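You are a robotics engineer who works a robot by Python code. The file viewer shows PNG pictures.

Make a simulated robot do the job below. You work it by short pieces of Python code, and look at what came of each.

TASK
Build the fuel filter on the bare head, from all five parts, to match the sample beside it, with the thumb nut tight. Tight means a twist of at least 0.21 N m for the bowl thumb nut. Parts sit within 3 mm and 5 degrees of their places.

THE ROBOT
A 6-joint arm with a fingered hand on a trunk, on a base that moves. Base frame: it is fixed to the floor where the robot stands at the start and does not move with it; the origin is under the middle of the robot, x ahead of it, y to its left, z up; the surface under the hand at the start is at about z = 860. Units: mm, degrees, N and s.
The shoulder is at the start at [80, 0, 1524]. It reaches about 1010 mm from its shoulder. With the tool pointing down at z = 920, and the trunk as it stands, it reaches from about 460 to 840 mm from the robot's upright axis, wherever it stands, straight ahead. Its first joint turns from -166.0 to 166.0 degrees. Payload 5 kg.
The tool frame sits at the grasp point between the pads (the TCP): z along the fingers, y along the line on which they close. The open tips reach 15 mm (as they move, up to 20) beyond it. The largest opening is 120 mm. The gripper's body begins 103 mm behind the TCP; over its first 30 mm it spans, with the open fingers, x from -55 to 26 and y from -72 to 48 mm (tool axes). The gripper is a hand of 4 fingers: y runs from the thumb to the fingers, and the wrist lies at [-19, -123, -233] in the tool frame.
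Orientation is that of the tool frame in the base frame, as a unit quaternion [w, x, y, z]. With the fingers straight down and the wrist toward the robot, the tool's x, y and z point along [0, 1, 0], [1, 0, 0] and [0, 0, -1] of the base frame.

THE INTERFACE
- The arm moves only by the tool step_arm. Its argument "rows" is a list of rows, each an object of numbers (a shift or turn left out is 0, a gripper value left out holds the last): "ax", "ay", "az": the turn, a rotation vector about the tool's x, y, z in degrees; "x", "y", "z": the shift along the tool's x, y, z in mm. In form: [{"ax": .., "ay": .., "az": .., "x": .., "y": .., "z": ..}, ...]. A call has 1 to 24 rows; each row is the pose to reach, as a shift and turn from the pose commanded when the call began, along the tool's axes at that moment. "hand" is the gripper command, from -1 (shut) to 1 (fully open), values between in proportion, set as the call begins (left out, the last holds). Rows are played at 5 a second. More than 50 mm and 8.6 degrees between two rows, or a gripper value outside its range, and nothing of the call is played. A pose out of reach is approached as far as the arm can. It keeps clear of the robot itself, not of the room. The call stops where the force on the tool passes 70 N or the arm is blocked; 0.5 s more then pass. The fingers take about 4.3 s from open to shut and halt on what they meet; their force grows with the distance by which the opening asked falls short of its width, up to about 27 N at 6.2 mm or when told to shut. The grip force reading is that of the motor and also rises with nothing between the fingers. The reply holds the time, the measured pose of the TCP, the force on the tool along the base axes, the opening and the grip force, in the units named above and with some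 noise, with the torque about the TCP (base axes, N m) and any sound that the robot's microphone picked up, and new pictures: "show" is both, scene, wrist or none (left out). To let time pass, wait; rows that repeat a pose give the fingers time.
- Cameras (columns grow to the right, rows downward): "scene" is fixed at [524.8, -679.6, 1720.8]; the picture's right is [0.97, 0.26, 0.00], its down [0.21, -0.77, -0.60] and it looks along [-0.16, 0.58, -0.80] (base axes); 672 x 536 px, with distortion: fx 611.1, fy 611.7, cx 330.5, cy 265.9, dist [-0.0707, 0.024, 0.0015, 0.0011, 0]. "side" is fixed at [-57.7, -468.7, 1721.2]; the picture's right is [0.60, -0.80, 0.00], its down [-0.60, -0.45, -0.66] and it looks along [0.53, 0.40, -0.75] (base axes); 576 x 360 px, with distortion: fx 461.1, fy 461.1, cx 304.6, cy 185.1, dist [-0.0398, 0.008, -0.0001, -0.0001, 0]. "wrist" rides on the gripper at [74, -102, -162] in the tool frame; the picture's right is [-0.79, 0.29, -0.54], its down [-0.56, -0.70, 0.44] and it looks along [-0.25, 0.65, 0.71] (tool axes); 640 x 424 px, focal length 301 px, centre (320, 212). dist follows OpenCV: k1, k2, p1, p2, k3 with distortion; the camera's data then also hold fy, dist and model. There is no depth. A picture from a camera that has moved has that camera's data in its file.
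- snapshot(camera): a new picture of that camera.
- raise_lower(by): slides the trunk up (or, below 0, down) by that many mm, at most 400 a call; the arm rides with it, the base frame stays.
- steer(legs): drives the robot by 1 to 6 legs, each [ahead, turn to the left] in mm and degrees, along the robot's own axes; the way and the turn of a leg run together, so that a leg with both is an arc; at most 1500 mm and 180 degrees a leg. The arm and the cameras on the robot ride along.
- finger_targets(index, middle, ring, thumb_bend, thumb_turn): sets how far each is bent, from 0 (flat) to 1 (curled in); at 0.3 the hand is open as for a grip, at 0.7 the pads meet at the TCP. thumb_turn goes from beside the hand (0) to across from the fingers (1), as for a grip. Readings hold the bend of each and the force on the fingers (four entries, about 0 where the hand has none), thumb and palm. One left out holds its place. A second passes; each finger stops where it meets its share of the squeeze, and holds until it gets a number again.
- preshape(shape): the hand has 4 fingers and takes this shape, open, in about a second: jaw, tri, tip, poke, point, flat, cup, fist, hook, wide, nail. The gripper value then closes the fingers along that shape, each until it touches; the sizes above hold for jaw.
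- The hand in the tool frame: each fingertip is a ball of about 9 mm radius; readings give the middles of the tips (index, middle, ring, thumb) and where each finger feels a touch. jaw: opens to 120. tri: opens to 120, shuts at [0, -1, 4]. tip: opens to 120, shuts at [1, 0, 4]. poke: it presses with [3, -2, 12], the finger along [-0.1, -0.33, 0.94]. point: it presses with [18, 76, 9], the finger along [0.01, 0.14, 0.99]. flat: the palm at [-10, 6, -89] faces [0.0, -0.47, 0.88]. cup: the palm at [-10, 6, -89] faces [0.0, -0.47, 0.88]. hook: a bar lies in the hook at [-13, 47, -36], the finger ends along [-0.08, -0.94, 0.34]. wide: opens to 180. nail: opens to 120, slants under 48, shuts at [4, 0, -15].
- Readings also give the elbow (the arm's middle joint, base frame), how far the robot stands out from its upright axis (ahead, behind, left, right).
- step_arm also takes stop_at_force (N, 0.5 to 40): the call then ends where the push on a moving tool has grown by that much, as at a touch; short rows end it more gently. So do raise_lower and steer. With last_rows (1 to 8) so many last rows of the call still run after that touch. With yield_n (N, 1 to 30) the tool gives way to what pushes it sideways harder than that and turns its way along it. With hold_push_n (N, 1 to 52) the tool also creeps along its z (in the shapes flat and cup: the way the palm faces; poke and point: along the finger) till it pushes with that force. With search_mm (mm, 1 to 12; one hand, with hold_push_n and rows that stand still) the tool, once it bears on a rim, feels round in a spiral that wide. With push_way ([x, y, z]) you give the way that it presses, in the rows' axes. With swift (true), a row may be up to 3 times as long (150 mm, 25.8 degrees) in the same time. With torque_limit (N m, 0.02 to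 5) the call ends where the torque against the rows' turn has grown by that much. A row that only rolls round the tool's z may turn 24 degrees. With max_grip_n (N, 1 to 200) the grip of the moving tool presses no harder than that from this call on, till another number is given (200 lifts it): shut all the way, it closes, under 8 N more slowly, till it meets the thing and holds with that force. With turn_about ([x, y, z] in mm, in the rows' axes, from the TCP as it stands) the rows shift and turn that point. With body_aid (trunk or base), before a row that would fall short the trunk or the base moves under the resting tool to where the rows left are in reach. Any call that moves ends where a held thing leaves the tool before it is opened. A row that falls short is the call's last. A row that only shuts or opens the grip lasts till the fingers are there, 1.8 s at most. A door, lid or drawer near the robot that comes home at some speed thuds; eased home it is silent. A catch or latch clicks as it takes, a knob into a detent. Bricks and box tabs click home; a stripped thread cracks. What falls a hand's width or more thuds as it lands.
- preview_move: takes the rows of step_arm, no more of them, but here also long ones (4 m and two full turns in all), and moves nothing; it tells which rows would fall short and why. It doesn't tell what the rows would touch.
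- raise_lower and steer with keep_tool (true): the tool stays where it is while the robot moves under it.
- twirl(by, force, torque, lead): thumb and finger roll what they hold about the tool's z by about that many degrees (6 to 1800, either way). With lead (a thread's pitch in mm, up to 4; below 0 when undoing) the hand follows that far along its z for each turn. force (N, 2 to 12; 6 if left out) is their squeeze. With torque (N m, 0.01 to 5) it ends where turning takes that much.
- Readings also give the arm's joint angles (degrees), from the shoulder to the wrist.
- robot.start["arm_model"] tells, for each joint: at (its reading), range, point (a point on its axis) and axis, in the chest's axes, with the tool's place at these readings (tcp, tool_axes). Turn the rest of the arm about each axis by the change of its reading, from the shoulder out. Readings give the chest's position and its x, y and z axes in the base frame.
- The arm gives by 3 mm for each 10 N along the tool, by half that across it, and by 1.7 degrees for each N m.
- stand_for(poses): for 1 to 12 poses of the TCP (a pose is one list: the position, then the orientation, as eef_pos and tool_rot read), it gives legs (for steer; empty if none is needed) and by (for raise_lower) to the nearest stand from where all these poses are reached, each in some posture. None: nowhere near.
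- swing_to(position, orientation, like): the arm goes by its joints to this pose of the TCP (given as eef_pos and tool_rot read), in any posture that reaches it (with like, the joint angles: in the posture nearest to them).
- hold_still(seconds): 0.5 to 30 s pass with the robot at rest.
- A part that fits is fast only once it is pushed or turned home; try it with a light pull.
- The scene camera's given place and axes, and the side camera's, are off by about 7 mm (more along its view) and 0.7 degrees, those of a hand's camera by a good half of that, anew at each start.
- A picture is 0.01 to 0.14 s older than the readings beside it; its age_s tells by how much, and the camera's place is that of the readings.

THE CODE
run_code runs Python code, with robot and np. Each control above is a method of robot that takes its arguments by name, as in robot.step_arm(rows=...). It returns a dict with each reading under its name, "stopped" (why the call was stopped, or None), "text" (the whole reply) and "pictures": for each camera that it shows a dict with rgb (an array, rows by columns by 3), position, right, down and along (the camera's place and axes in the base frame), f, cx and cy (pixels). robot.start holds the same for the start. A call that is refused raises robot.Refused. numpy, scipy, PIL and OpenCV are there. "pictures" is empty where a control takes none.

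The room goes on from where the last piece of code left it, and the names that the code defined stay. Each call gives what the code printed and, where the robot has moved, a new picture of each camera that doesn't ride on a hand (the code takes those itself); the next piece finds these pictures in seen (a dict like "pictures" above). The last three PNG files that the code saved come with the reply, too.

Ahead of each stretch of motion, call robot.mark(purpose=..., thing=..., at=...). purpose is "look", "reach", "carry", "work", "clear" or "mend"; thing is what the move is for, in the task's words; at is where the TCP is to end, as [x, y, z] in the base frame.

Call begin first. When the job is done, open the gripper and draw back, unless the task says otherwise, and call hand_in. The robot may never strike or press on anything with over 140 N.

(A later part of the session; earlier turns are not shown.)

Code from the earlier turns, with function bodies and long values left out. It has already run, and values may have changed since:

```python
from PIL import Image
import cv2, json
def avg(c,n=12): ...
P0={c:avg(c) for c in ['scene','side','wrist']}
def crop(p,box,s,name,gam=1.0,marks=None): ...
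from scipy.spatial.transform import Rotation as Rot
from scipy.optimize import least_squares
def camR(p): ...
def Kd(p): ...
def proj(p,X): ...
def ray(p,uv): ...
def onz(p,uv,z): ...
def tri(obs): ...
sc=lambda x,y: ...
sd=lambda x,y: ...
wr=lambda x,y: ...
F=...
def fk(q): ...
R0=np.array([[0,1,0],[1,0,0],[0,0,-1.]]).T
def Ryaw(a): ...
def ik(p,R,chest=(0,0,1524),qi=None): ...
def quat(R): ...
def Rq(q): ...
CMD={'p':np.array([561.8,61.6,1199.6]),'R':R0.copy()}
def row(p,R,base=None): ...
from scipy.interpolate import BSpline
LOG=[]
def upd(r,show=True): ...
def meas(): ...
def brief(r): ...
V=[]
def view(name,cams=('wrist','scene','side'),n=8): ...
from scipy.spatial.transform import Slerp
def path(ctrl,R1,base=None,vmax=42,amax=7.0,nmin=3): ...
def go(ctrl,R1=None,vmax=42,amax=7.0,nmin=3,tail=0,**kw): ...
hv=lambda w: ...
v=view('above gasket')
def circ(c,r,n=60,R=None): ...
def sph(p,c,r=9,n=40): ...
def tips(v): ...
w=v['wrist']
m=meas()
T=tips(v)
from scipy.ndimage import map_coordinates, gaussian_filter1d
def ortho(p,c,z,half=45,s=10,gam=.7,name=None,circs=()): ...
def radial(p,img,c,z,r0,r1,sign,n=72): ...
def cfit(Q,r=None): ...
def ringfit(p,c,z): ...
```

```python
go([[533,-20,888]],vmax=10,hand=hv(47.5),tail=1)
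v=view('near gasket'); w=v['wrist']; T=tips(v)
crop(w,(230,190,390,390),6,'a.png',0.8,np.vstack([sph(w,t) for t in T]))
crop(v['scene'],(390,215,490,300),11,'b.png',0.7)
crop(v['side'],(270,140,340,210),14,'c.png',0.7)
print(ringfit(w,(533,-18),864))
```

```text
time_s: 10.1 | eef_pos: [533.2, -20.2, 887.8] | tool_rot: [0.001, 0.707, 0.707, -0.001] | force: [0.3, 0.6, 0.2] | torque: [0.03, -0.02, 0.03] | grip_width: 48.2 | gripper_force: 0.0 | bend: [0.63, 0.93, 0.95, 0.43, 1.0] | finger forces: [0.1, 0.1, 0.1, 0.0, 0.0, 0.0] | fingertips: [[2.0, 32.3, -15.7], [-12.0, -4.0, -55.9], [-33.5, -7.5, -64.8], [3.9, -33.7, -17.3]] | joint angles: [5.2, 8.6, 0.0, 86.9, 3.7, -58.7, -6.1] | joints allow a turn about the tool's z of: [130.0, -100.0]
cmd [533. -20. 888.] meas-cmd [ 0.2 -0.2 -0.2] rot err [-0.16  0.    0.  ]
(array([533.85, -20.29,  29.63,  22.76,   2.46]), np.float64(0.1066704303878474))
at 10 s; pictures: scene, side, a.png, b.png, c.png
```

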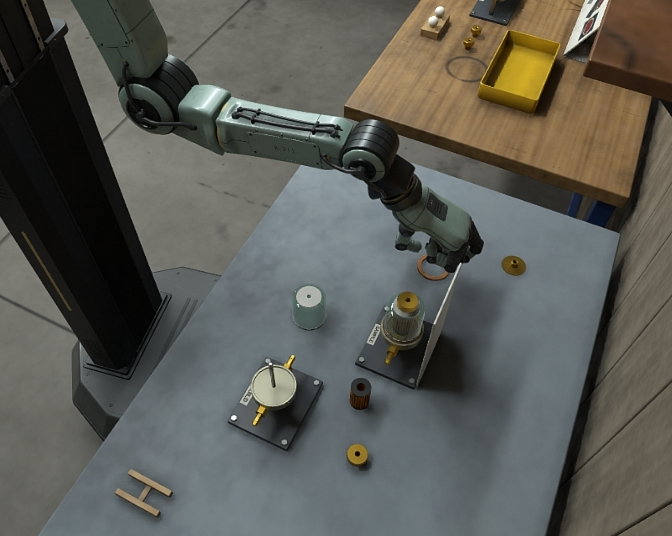

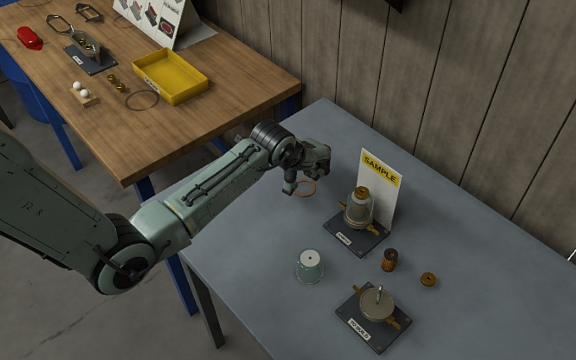

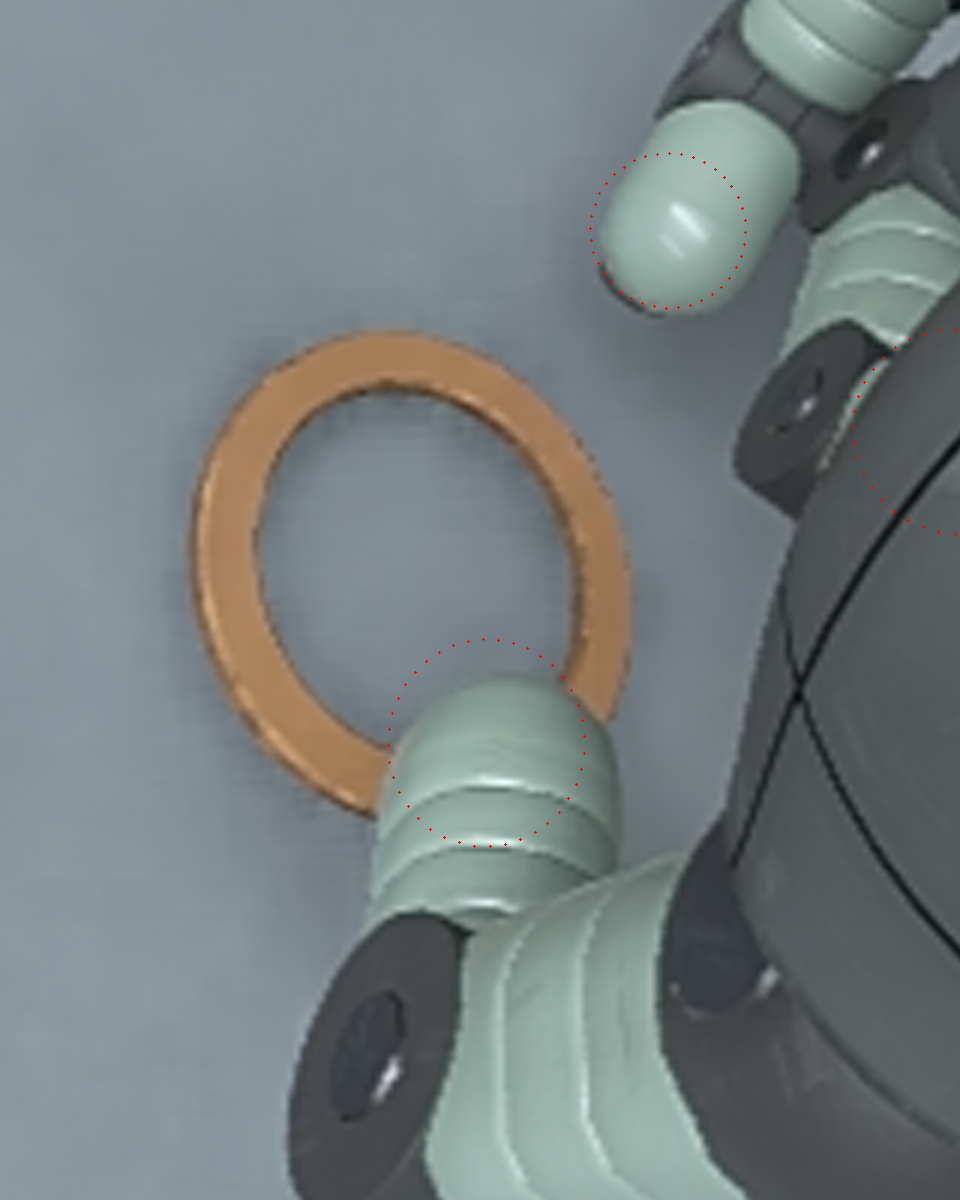

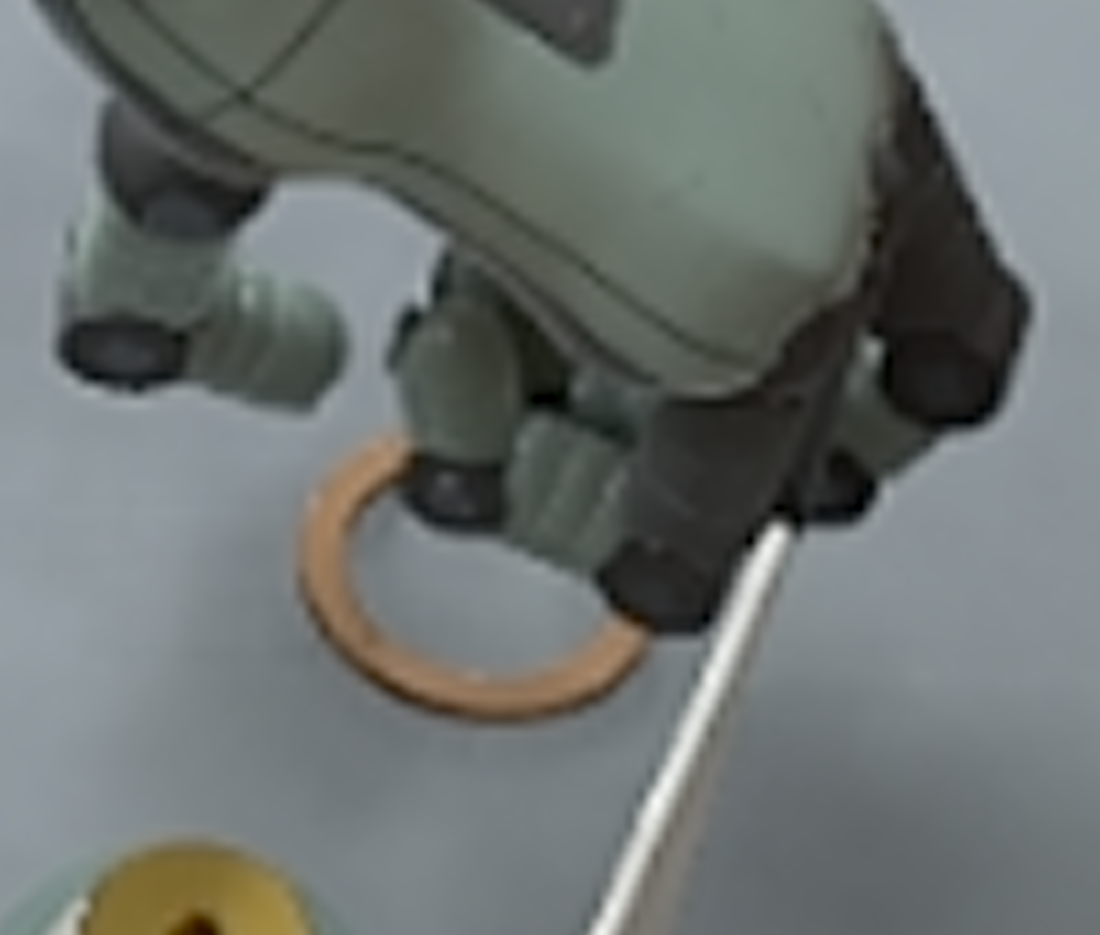

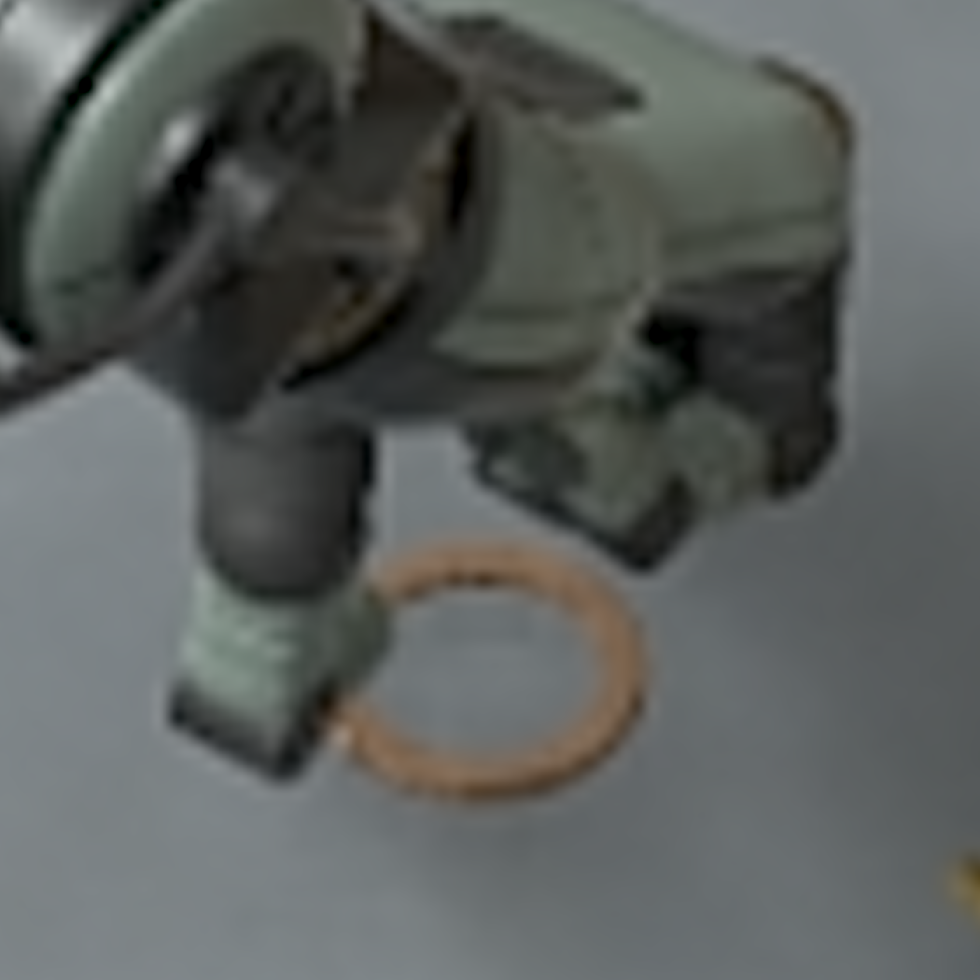

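```python
Vs={'name':'start','st':{k:v for k,v in robot.start.items() if k!='pictures'},**P0}
allv=[Vs]+V
def tile(items,half,s,name,cols=4,gam=.7):
    ims=[]
    for p,c,mk in items:
        x0,y0=int(round(c[0]))-half,int(round(c[1]))-half
        a=crop(p,(x0,y0,x0+2*half,y0+2*half),s,None,gam,mk); cv2.putText(a,f'{x0},{y0}',(3,14),0,.5,(255,255,0),1); a[:1]=255;a[:,:1]=255; ims.append(a)
    while len(ims)%cols: ims.append(ims[0]*0)
    Image.fromarray(np.vstack([np.hstack(ims[i:i+cols]) for i in range(0,len(ims),cols)])).save(name)
for cam,half,s,nm in(('wrist',30,6,'a.png'),('scene',15,12,'b.png'),('side',15,12,'c.png')):
    tile([(vv[cam],proj(vv[cam],tips(vv)[j])[0],sph(vv[cam],tips(vv)[j])) for j in(0,3) for vv in allv],half,s,nm)
```

```text
at 10 s; pictures: a.png, b.png, c.png
```

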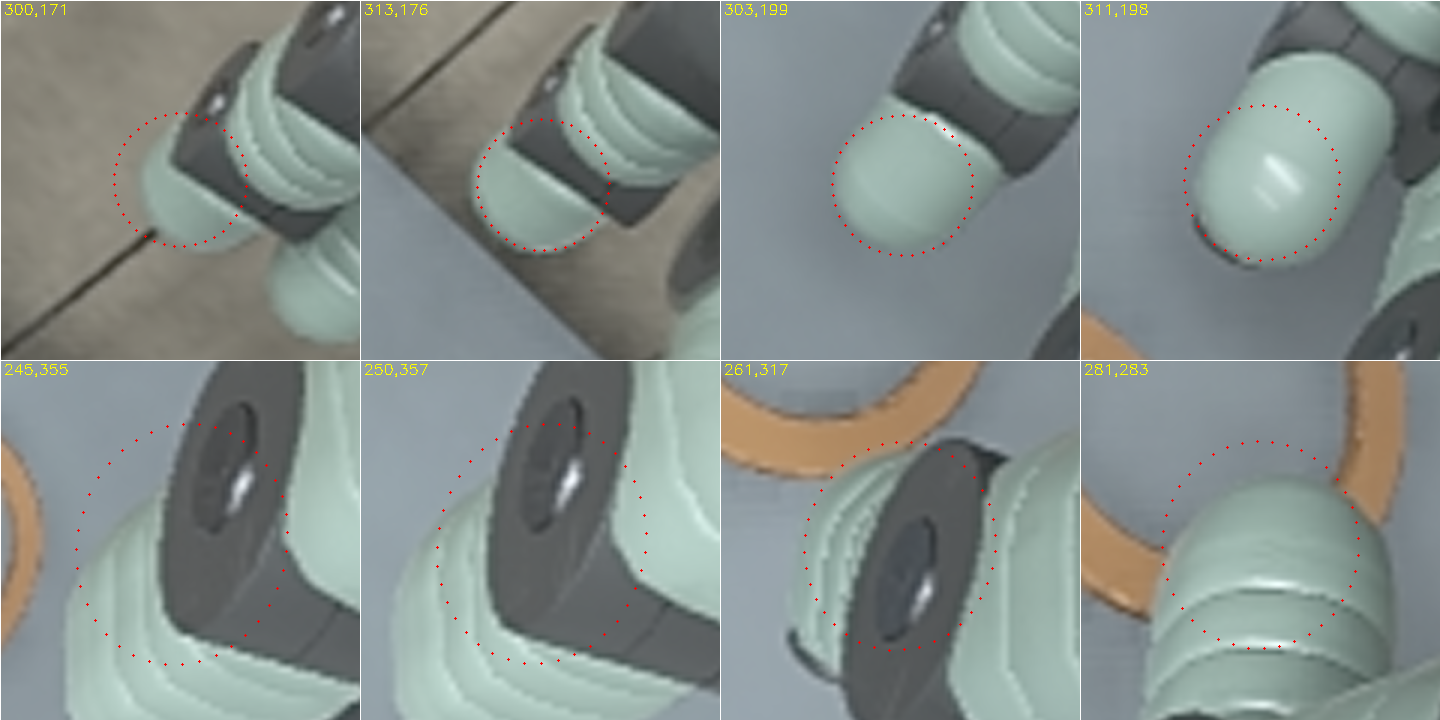

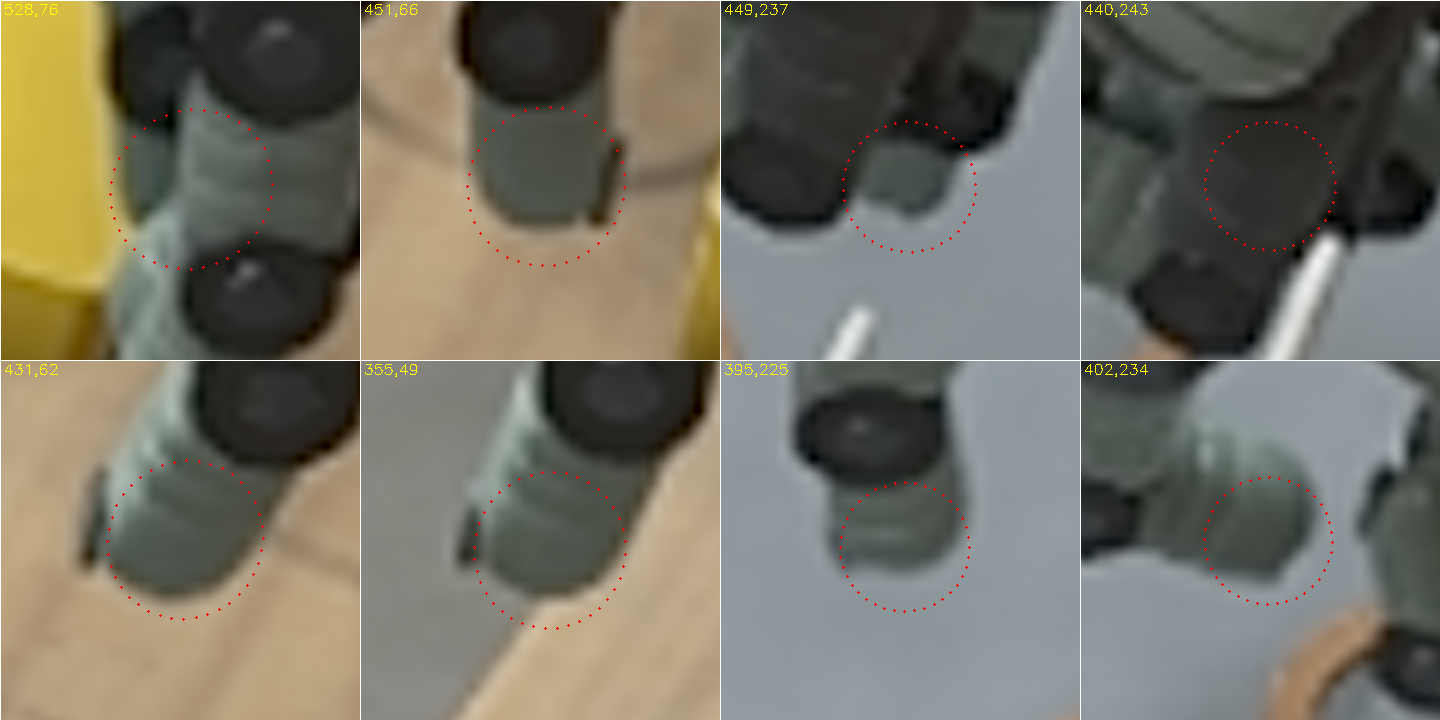

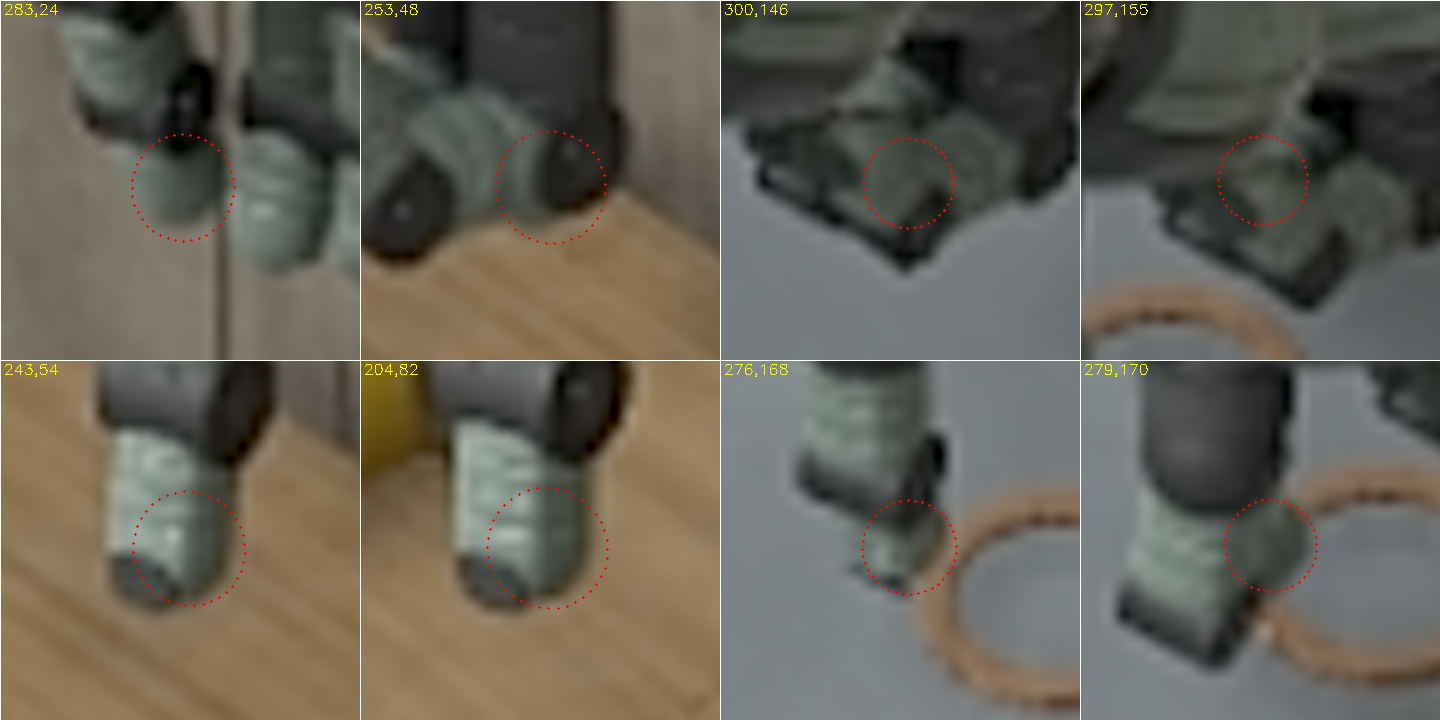

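```python
Wp=np.mean([Rq(vv['st']['tool_rot']).T@(vv['wrist']['position']-vv['st']['eef_pos']) for vv in allv],0); print(Wp)
Wp=np.array([73.8,-101.7,-161.7]); WR=camR({'right':[-.791,.2875,-.5403],'down':[-.5588,-.6997,.4453],'along':[-.2502,.6541,.7139]})
Vs['cmd']={'p':np.array([561.8,61.3,1199.7]),'R':R0}; V[0]['cmd']={'p':np.array([452.3,61.4,1199.7]),'R':R0}
V[1]['cmd']={'p':np.array([532,-19,930.]),'R':R0}; V[2]['cmd']={'p':np.array([533,-20,888.]),'R':R0}
def withpose(p,pos,R):
    q=dict(p); q['position']=pos; q['right'],q['down'],q['along']=R; return q
CAL=np.zeros(18)
rv=lambda a:Rot.from_rotvec(a,degrees=True).as_matrix()
def cam(vv,c,cal=None,dp=None,tool=False):
    cal=CAL if cal is None else cal
    if c=='wrist':
        pos=Wp+cal[:3]; R=WR@rv(cal[3:6]).T
        if tool: return withpose(vv[c],pos,R)
        p,Rt=vpose(vv,dp); return withpose(vv[c],p+Rt@pos,R@Rt.T)
    o=6 if c=='scene' else 12
    return withpose(vv[c],vv[c]['position']+cal[o:o+3],camR(vv[c])@rv(cal[o+3:o+6]).T)
def vpose(vv,dp=None):
    dp=vv.get('dp',np.zeros(6)) if dp is None else dp
    return vv['cmd']['p']+dp[:3], rv(dp[3:])@vv['cmd']['R']
OBS=[]  # (name, view, cam, uv, sigma)
for k,(a,b) in F.items():
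    if k!='gasket': OBS+= [(k,0,'scene',a,.4),(k,0,'side',b,.4)]
OBS+=[('corner',0,'scene',(620,234),.8),('corner',0,'side',(324,97.5),.8),('corner',0,'wrist',wr(469,353),.6),('corner',1,'wrist',wr(515,294),.6),('corner',2,'wrist',wr(524,52),.6),
('screen',0,'wrist',wr(498,580),.3),('screen',1,'wrist',wr(547,483.5),.3),('screen',2,'wrist',wr(583.8,329),.4),('screen_top',2,'wrist',(265+512/16-.5,138+345/16-.5),.3),('screen_top',0,'wrist',(200+410/8-.5,265+186/8-.5),.3),('s_nut',1,'wrist',wr(786,749),.6),('sign2',1,'wrist',wr(906,722),.6)]
TOB=[(0,'wrist',0,(334.2,201.6)),(1,'wrist',0,(342.6,206.6)),(2,'wrist',0,(333.2,229.2)),(3,'wrist',0,(342.6,228.9)),(3,'wrist',3,(313.6,320.1)),(0,'wrist',1,wr(716,432)),
(1,'scene',0,(465.5,78.5)),(0,'scene',3,(445.4,74.9)),(1,'scene',3,(370.8,61.9)),(2,'scene',3,(409.7,237)),(3,'scene',3,(415.5,246)),
(0,'side',0,(296.9,38.1)),(0,'side',3,(256.7,69)),(1,'side',3,(217.3,97)),(2,'side',3,(290.5,183)),(3,'side',3,(293.3,185))]
RING=[]
for i,c,z in[(0,'wrist',863),(1,'wrist',863),(2,'wrist',863),(3,'wrist',864),(0,'scene',868),(0,'side',868)]:
    p=allv[i][c]; img=p['f32'][...,0]-p['f32'][...,2]; x,_=ringfit(p,(533,-18),z)
    RING.append((i,c,radial(p,img,x,z,25.5,34,-1,36)[:,3:5],radial(p,img,x,z,16,25.5,1,36)[:,3:5]))
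PT={}; ZPRI={}
def BA():
    global CAL,GK
    allv=[Vs]+V; names=sorted({o[0] for o in OBS}); vi=sorted({o[1] for o in OBS}|{o[0] for o in TOB}|{o[0] for o in RING})
    for n in names:
        if n not in PT: PT[n]=tri([(cam(allv[o[1]],o[2]),o[3]) for o in OBS if o[0]==n])[0]
    x0=np.r_[CAL,533,-19,863,28.7,22.1,2.5,np.zeros(6*len(vi)),np.concatenate([PT[n] for n in names])]
    def f(x,rep=False):
        cal=x[:18]; g=x[18:24]; D=dict(zip(vi,x[24:24+6*len(vi)].reshape(-1,6))); X=dict(zip(names,x[24+6*len(vi):].reshape(-1,3)))
        C={(i,'wrist'):cam(allv[i],'wrist',cal,D[i]) for i in vi}
        for c in('scene','side'):
            q=cam(allv[0],c,cal)
            for i in vi: C[i,c]=q
        res=[cal/np.array([3]*3+[.3]*3+([5]*3+[.5]*3)*2),[(g[2]-862)/ZPRI.get('g',4)]]
        for i in vi: res.append(D[i]/np.array([.5]*3+[.08]*3))
        for n,i,c,uv,s in OBS:
            e=proj(C[i,c],X[n])[0]-uv; res.append(e/s)
            if rep and np.abs(e/s).max()>2: print('res',n,i,c,e)
        for i,c,j,uv in TOB:
            p,R=vpose(allv[i],D[i]); e=proj(C[i,c],p+R@np.array(allv[i]['st']['fingertips'][j]))[0]-uv; res.append(e/(1.2 if c=='wrist' else .7))
            if rep: print('tip',i,c,j,e)
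        for i,c,O,I in RING:
            for Q,r,fn in((O,g[3],np.minimum),(I,g[4],np.maximum)):
                a=np.linalg.norm(onz(C[i,c],Q,g[2]+g[5]/2)[:,:2]-g[:2],axis=1); b=np.linalg.norm(onz(C[i,c],Q,g[2]-g[5]/2)[:,:2]-g[:2],axis=1)
                res.append(np.clip((fn(a,b)-r)/(.4 if c=='wrist' and i>1 else 1),-8,8))
        if rep:
            PT.update(X)
            for i in vi: allv[i]['dp']=D[i]; print('dp',i,D[i])
        return np.concatenate(res)
    s=least_squares(f,x0,loss='soft_l1',max_nfev=40); f(s.x,True); CAL=s.x[:18]; GK=s.x[18:24]
    sd_=np.sqrt(np.diag(np.linalg.inv(s.jac.T@s.jac)))
    print('cal',CAL,'\nsd',sd_[:24],'\ngasket',GK)
    for n in names: print(n,PT[n])
BA()
ct=cam(V[2],'wrist',tool=True)
for uv in[(311+(1195-1080)/6-.5,198+215/6-.5),(311+(1215-1080)/6-.5,198+250/6-.5),(311+(1255-1080)/6-.5,198+267/6-.5)]:
    d=ray(ct,uv)[0]; print([ct['position']+d*(x-ct['position'][0])/d[0] for x in(7,2,-3)])
```

```text
[  72.34 -101.44 -162.08]
tip 0 wrist 0 [-1.33  0.17]
tip 1 wrist 0 [0.46 0.29]
tip 2 wrist 0 [ 1.32 -0.6 ]
tip 3 wrist 0 [1.64 0.22]
tip 3 wrist 3 [-0.41 -0.07]
tip 0 wrist 1 [-2.1   0.53]
tip 1 scene 0 [0.04 0.57]
tip 0 scene 3 [ 0.49 -0.27]
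tip 1 scene 3 [-0.54 -0.17]
tip 2 scene 3 [-0.43  0.48]
tip 3 scene 3 [ 0.5  -0.26]
tip 0 side 0 [-0.15  0.73]
tip 0 side 3 [ 0.32 -0.1 ]
tip 1 side 3 [-0.04  0.04]
tip 2 side 3 [-0.1  -0.55]
tip 3 side 3 [ 0.13 -0.64]
dp 0 [-0.38  0.01 -0.22  0.02  0.01 -0.05]
dp 1 [ 0.42  0.06  0.21 -0.01 -0.04  0.02]
dp 2 [ 0.04  0.05 -0.08 -0.01  0.03  0.02]
dp 3 [-0.04 -0.05  0.06 -0.02 -0.    0.  ]
cal [-1.34  6.8   6.01  0.29 -0.34  0.11 -5.5  -3.32  1.76 -0.13 -0.59  0.01  2.04 -3.74 -0.42  0.04  0.07  0.08] 
sd [0.65 0.68 0.79 0.12 0.11 0.19 3.44 3.25 2.54 0.19 0.15 0.2  3.01 3.34 2.5  0.17 0.15 0.2  0.63 0.57 0.86 0.11 0.1  0.29] 
gasket [535.69 -18.69 863.51  28.61  21.98   2.31]
b1 [ 316.36 -275.5   872.9 ]
b2 [ 399.17 -289.94  870.77]
b3 [ 380.33 -392.73  872.53]
b4 [ 297.73 -377.45  872.91]
bowl_top [ 353.62 -172.68  919.24]
corner [862.88 154.36 857.31]
elem_top [ 468.6  -297.03  908.1 ]
nut_top [ 485.37 -382.9   875.22]
s_nut [ 507.01 -191.5   998.27]
sb1 [ 474.66 -131.88  871.97]
sb3 [ 538.65 -248.73  870.75]
sb4 [ 456.13 -233.5   871.28]
screen [673.08  23.55 861.13]
screen_top [673.21  23.58 871.36]
sign1 [ 567.74 -147.57 1050.62]
sign2 [ 547.81 -253.5  1050.34]
stud_base [ 349.76 -335.41  921.67]
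stud_top [ 348.63 -334.15  986.94]
[array([ 7.  , 29.57, -6.73]), array([ 2.  , 39.08,  4.65]), array([-3.  , 48.59, 16.03])]
[array([  7.  ,  20.41, -14.82]), array([ 2.  , 29.22, -4.06]), array([-3.  , 38.03,  6.7 ])]
[array([  7.  ,  13.16, -25.06]), array([  2.  ,  21.41, -15.08]), array([-3.  , 29.67, -5.1 ])]
at 10 s; pictures: none, as the robot has not moved
```

```python
def view(name,cams=('wrist','scene','side'),n=8):
    v={c:avg(c,n) for c in cams}; v['name']=name; v['st']=dict(LOG[-1]); v['cmd']={'p':CMD['p'].copy(),'R':CMD['R'].copy()}; V.append(v); print('view',len(V)); return v
go([[536,-21.7,870]],vmax=6,hand=hv(51),tail=1)
v=view('at gasket'); w=cam(v,'wrist'); ct=cam(v,'wrist',tool=True); T=np.array(v['st']['fingertips'])
crop(w,(230,190,390,390),6,'a.png',0.8,np.vstack([sph(ct,t) for t in T]))
crop(v['scene'],(390,215,490,300),11,'b.png',0.7)
crop(v['side'],(270,140,340,210),14,'c.png',0.7)
print(ringfit(w,(535,-18.5),863.5))
```

```text
time_s: 11.7 | eef_pos: [536.8, -22.4, 870.6] | tool_rot: [0.001, 0.707, 0.707, -0.001] | force: [0.0, 0.5, -1.2] | torque: [-0.02, 0.01, 0.01] | grip_width: 50.4 | gripper_force: 0.0 | bend: [0.6, 0.93, 0.95, 0.42, 1.0] | finger forces: [0.1, 0.0, 0.0, 0.0, 0.0, 0.1] | fingertips: [[1.4, 36.1, -12.8], [-12.0, -4.0, -55.9], [-33.5, -7.5, -64.8], [2.0, -36.0, -14.1]] | joint angles: [5.4, 9.2, 0.0, 83.2, 3.9, -55.5, -6.5] | joints allow a turn about the tool's z of: [120.0, -100.0]
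cmd [536.  -21.7 870. ] meas-cmd [ 0.8 -0.7  0.6] rot err [-0.16  0.    0.  ]
view 4
(array([535.07, -18.31,  28.46,  21.86,   2.56]), np.float64(0.09604935387807068))
at 12 s; pictures: scene, side, a.png, b.png, c.png
```

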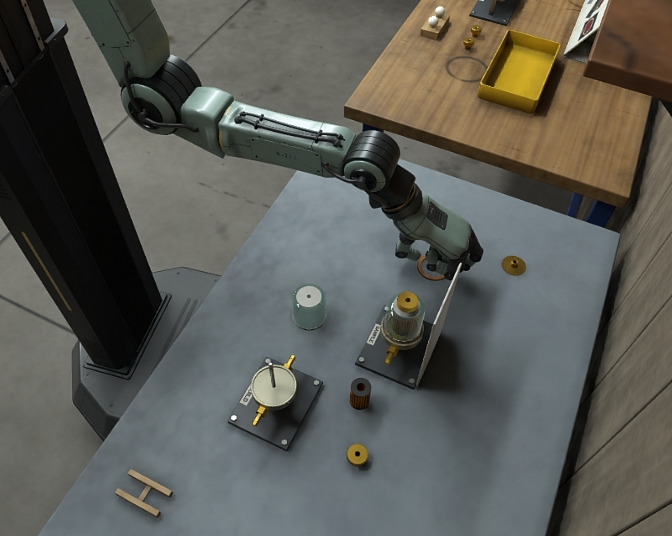

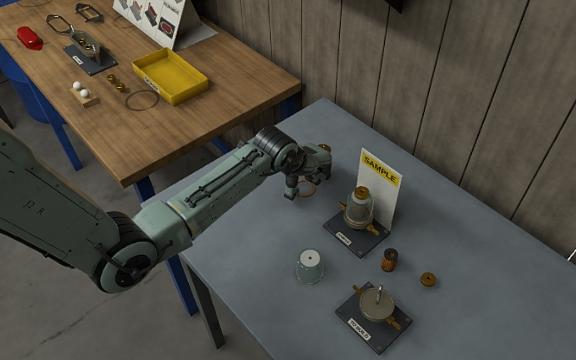

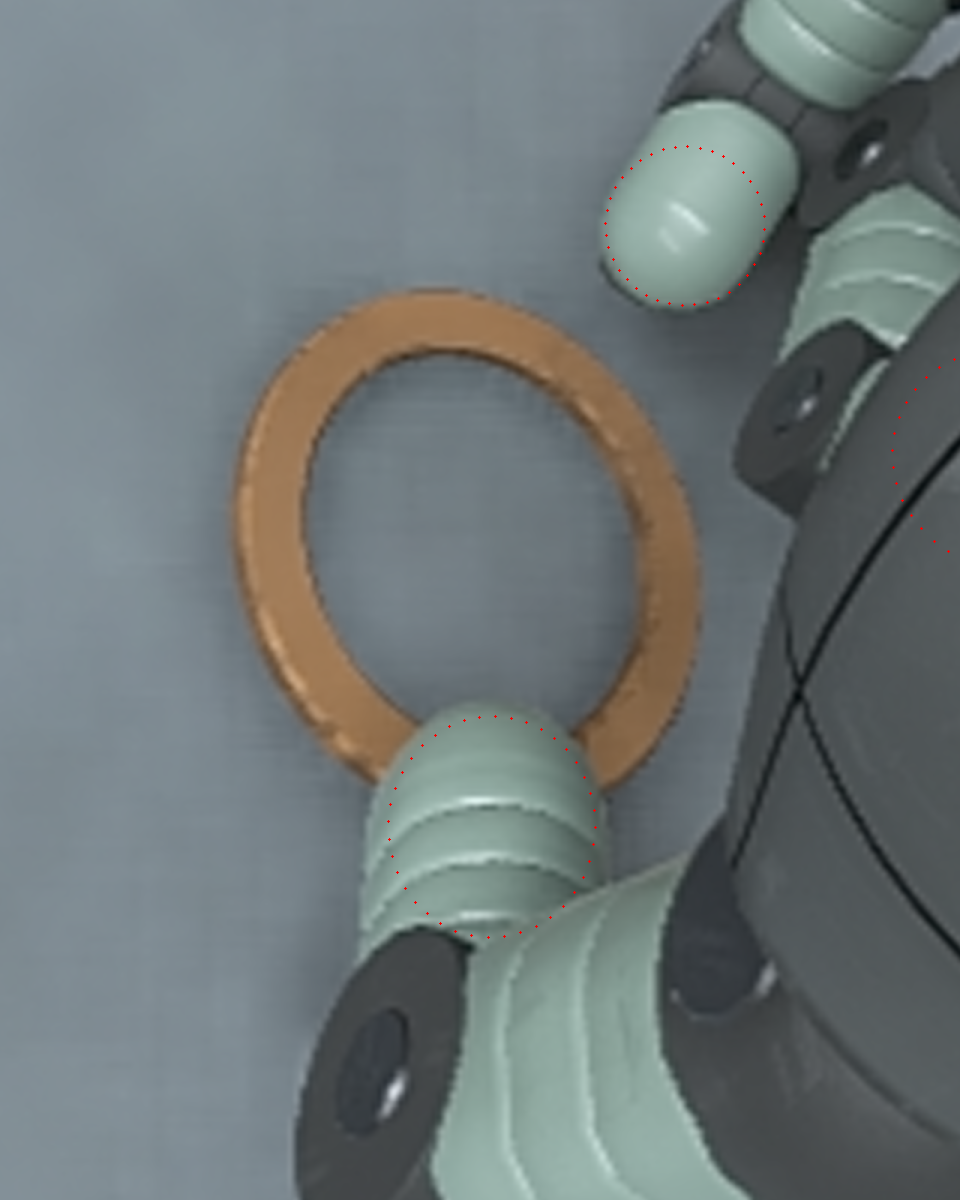

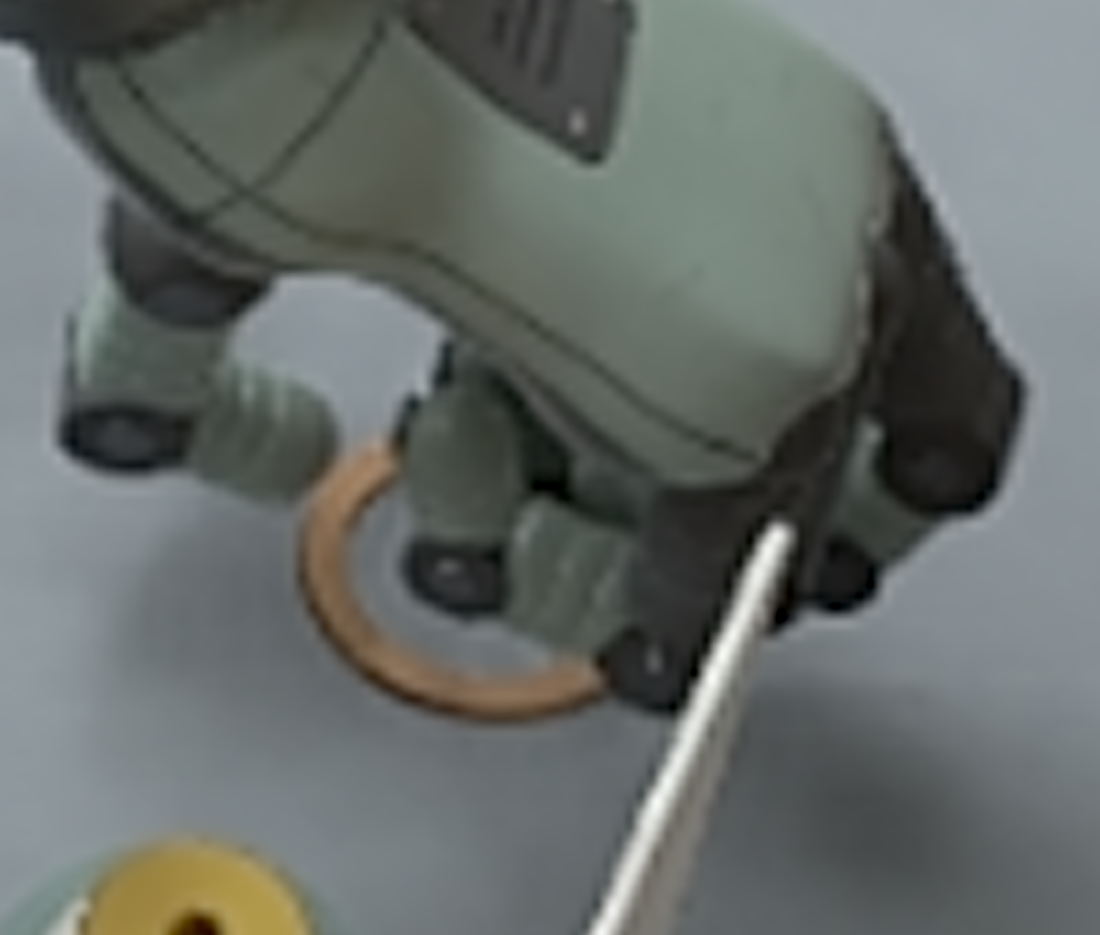

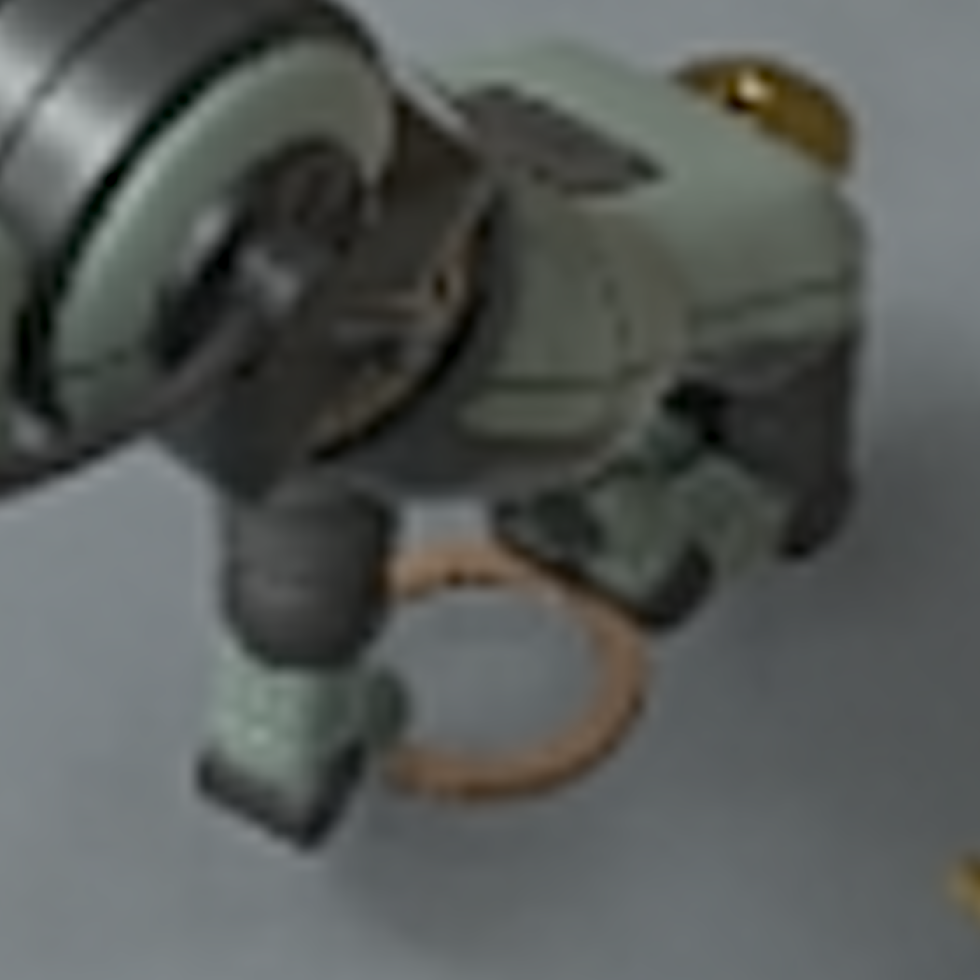

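```python
go([[535.6,-21.3,853]],vmax=2,stop_at_force=4)
v=view('touch gasket'); w=cam(v,'wrist'); ct=cam(v,'wrist',tool=True); T=np.array(v['st']['fingertips'])
crop(w,(230,190,390,390),6,'a.png',0.8,np.vstack([sph(ct,t) for t in T]))
crop(v['scene'],(390,215,490,300),11,'b.png',0.7)
for z in(861.5,863.5): print(ringfit(w,(535,-18.5),z))
```

```text
time_s: 14.5 | eef_pos: [538.0, -21.1, 859.3] | tool_rot: [0.002, 0.707, 0.707, 0.003] | force: [-0.1, 0.0, 1.7] | torque: [-0.01, -0.09, -0.02] | grip_width: 51.1 | gripper_force: 0.0 | bend: [0.61, 0.93, 0.95, 0.42, 1.0] | finger forces: [1.8, 0.0, 0.0, 0.0, 0.1, 0.0] | fingertips: [[2.2, 34.8, -11.9], [-12.0, -4.0, -55.9], [-33.5, -7.5, -64.8], [1.6, -35.4, -14.2]] | touch: [[6.4, 30.4, -2.1], -, -, -] | joint angles: [5.3, 9.2, 0.0, 80.8, 4.1, -52.8, -6.6] | joints allow a turn about the tool's z of: [110.0, -90.0] | stopped in row 11: the force on the tool changed by as much as was asked; the commanded pose now lies on the row's line, as far along as the tool got
STOP: stopped in row 11: the force on the tool changed by as much as was asked; the commanded pose now lies on the row's line, as far along as the tool got
cmd [538.  -21.1 859.3] meas-cmd [0. 0. 0.] rot err [ 0.08 -0.41  0.  ]
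view 5
(array([538.82, -20.47,  29.24,  22.27,   2.77]), np.float64(0.1516198052421558))
(array([537.82, -19.61,  28.89,  22.09,   2.67]), np.float64(0.09658561657741416))
at 14 s; pictures: scene, side, a.png, b.png
```

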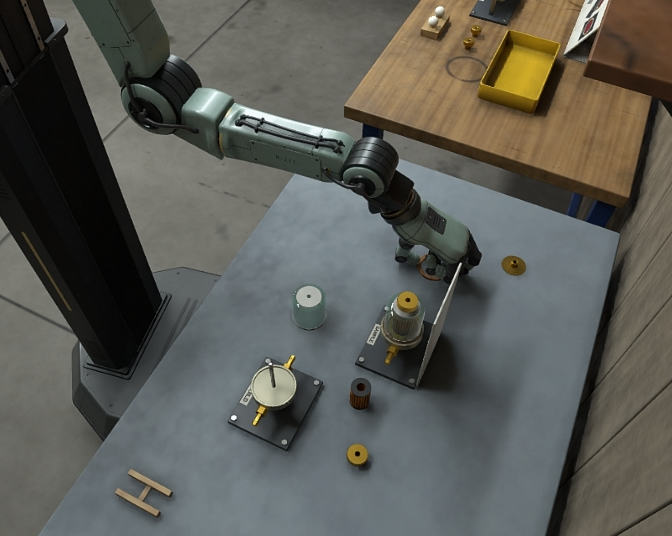

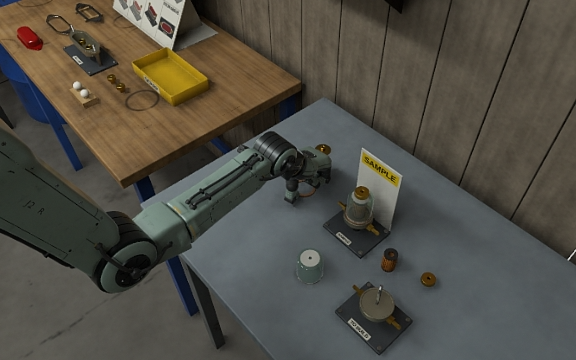

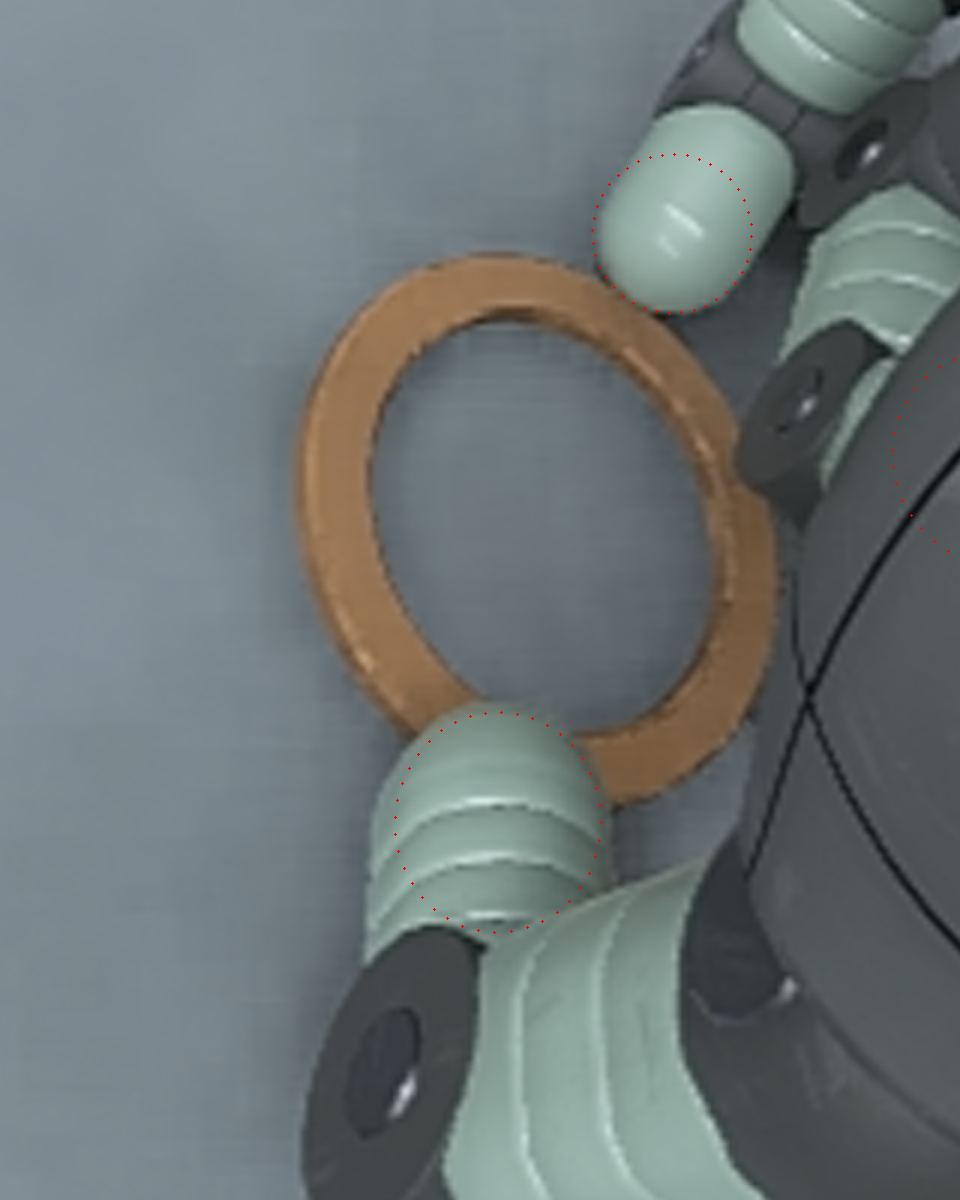

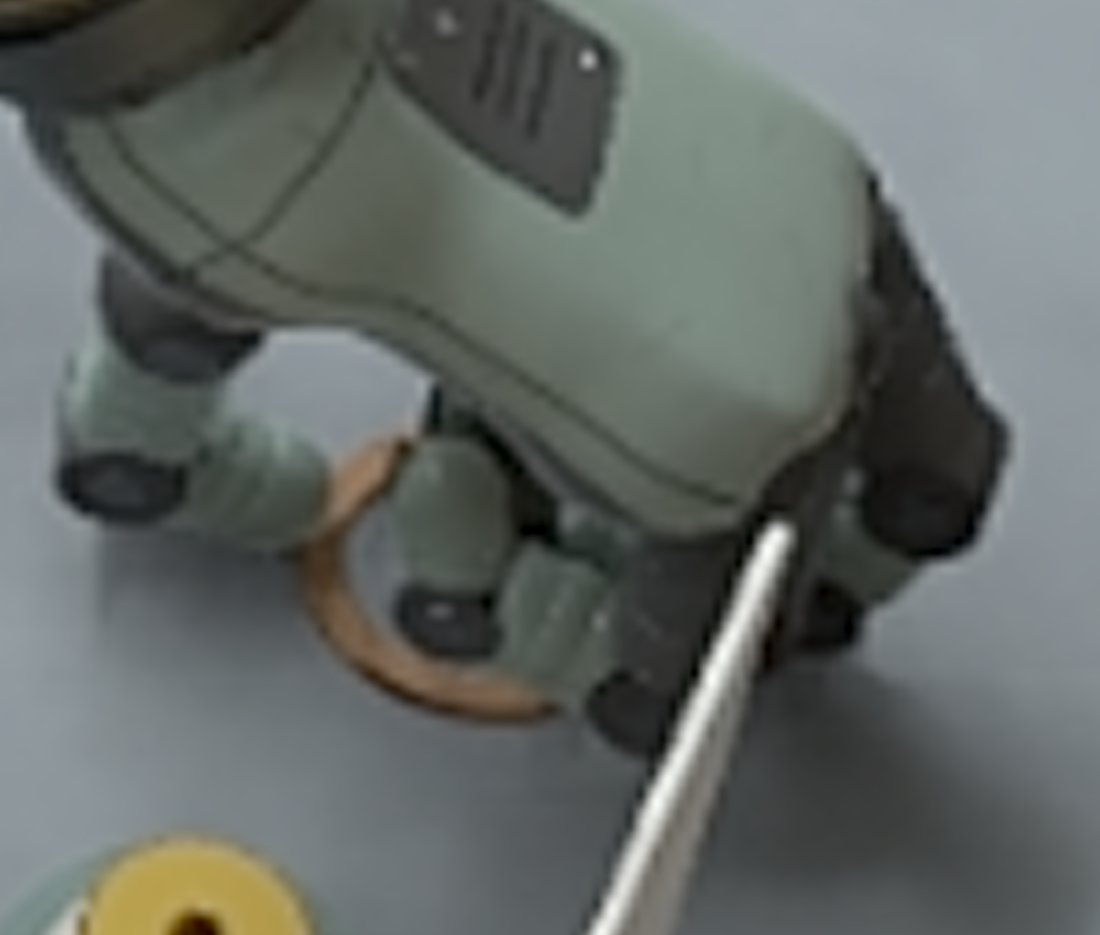

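```python
def go(ctrl,R1=None,vmax=42,amax=7.0,nmin=3,tail=0,**kw):
    R1=CMD['R'] if R1 is None else R1
    Ps,Rs=path(ctrl,R1,vmax=vmax,amax=amax,nmin=nmin)
    rows=[row(p,R) for p,R in zip(Ps,Rs)]; rows+= [rows[-1]]*tail
    r=brief(robot.step_arm(rows=rows,**kw)); m=meas()
    if r['stopped']:
        A=np.vstack([CMD['p'],Ps]); u=np.linspace(0,len(Ps),2000); Q=np.c_[[np.interp(u,np.arange(len(A)),A[:,j]) for j in range(3)]].T
        i=np.argmin(np.linalg.norm((Q-m['p'])*[1,1,2],axis=1)); CMD.update(p=Q[i].copy(),R=Rs[min(int(u[i]),len(Rs)-1)].copy()); print('STOP')
    else:
        CMD.update(p=Ps[-1].copy(),R=R1.copy())
        if 'hold_push_n' in kw: CMD['p'][2]=m['p'][2]-.3*r['force'][2]
    print('cmd',CMD['p'],'meas-cmd',m['p']-CMD['p'],'rot err',Rot.from_matrix(m['R']@CMD['R'].T).as_rotvec(degrees=True))
    return r
def rel(d,**kw): return go([CMD['p']+np.array(d,float)],**kw)
CMD.update(p=np.array([535.75,-21.45,859.0]),R=R0.copy()); V[-1]['cmd']={'p':np.array([535.75,-21.45,859.4]),'R':R0.copy()}
r=rel([0,0,-2.5],nmin=2,tail=1)
if r['force'][2]<12:
    rel([0,0,-1.0],nmin=2,tail=5,hand=-1,max_grip_n=5)
def look(name,box=(230,190,390,390),s=6,sbox=None):
    v=view(name); ct=cam(v,'wrist',tool=True)
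    crop(v['wrist'],box,s,'a.png',0.8)
    for c,nm,h,k in(('scene','b.png',50,10),('side','c.png',38,12)):
        u=proj(cam(v,c),CMD['p']-[0,0,10])[0].round(); crop(v[c],(u[0]-h,u[1]-h,u[0]+h,u[1]+h),k,nm,.7)
    return v
v=look('shut gasket'); print(ringfit(cam(v,'wrist'),(535,-18.5),862.5))
```

```text
time_s: 15.1 | eef_pos: [538.2, -21.3, 858.9] | tool_rot: [0.003, 0.707, 0.707, 0.002] | force: [0.6, 0.5, 5.1] | torque: [0.03, -0.12, -0.02] | grip_width: 50.7 | gripper_force: 0.0 | bend: [0.61, 0.93, 0.95, 0.42, 1.0] | finger forces: [4.6, 0.1, 0.0, 0.0, 0.7, 0.0] | fingertips: [[2.0, 34.2, -13.3], [-12.0, -4.0, -55.9], [-33.5, -7.5, -64.8], [1.6, -35.4, -14.2]] | touch: [[6.0, 31.4, -3.8], -, -, [-3.2, -29.3, -2.6]] | joint angles: [5.2, 9.4, 0.0, 80.5, 3.9, -52.8, -6.6] | joints allow a turn about the tool's z of: [110.0, -90.0]
cmd [535.75 -21.45 856.5 ] meas-cmd [2.45 0.15 2.4 ] rot err [-0.08 -0.41  0.  ]
time_s: 17.1 | eef_pos: [538.1, -21.9, 856.5] | tool_rot: [0.002, 0.707, 0.707, 0.001] | force: [0.1, 0.0, 5.2] | mean force: [-0.08, 0.21, 5.71] | torque: [0.03, -0.09, -0.02] | grip_width: 49.4 | gripper_force: 4.9 | bend: [0.63, 1.0, 1.0, 0.43, 1.0] | finger forces: [8.0, 0.0, 0.1, 0.0, 7.5, 0.1] | fingertips: [[2.3, 34.4, -13.7], [-12.7, -3.3, -66.9], [-32.8, -6.9, -76.5], [2.2, -35.3, -14.8]] | touch: [[2.0, 28.8, -5.5], -, -, [-1.1, -28.4, -5.3]] | joint angles: [5.3, 9.4, 0.0, 80.2, 4.0, -52.7, -6.7] | joints allow a turn about the tool's z of: [110.0, -90.0]
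cmd [535.75 -21.45 855.5 ] meas-cmd [ 2.35 -0.45  1.  ] rot err [-0.08 -0.24  0.  ]
view 6
(array([535.45, -19.16,  28.63,  21.96,   2.54]), np.float64(0.14300389598098384))
at 17 s; pictures: scene, side, a.png, b.png, c.png
```

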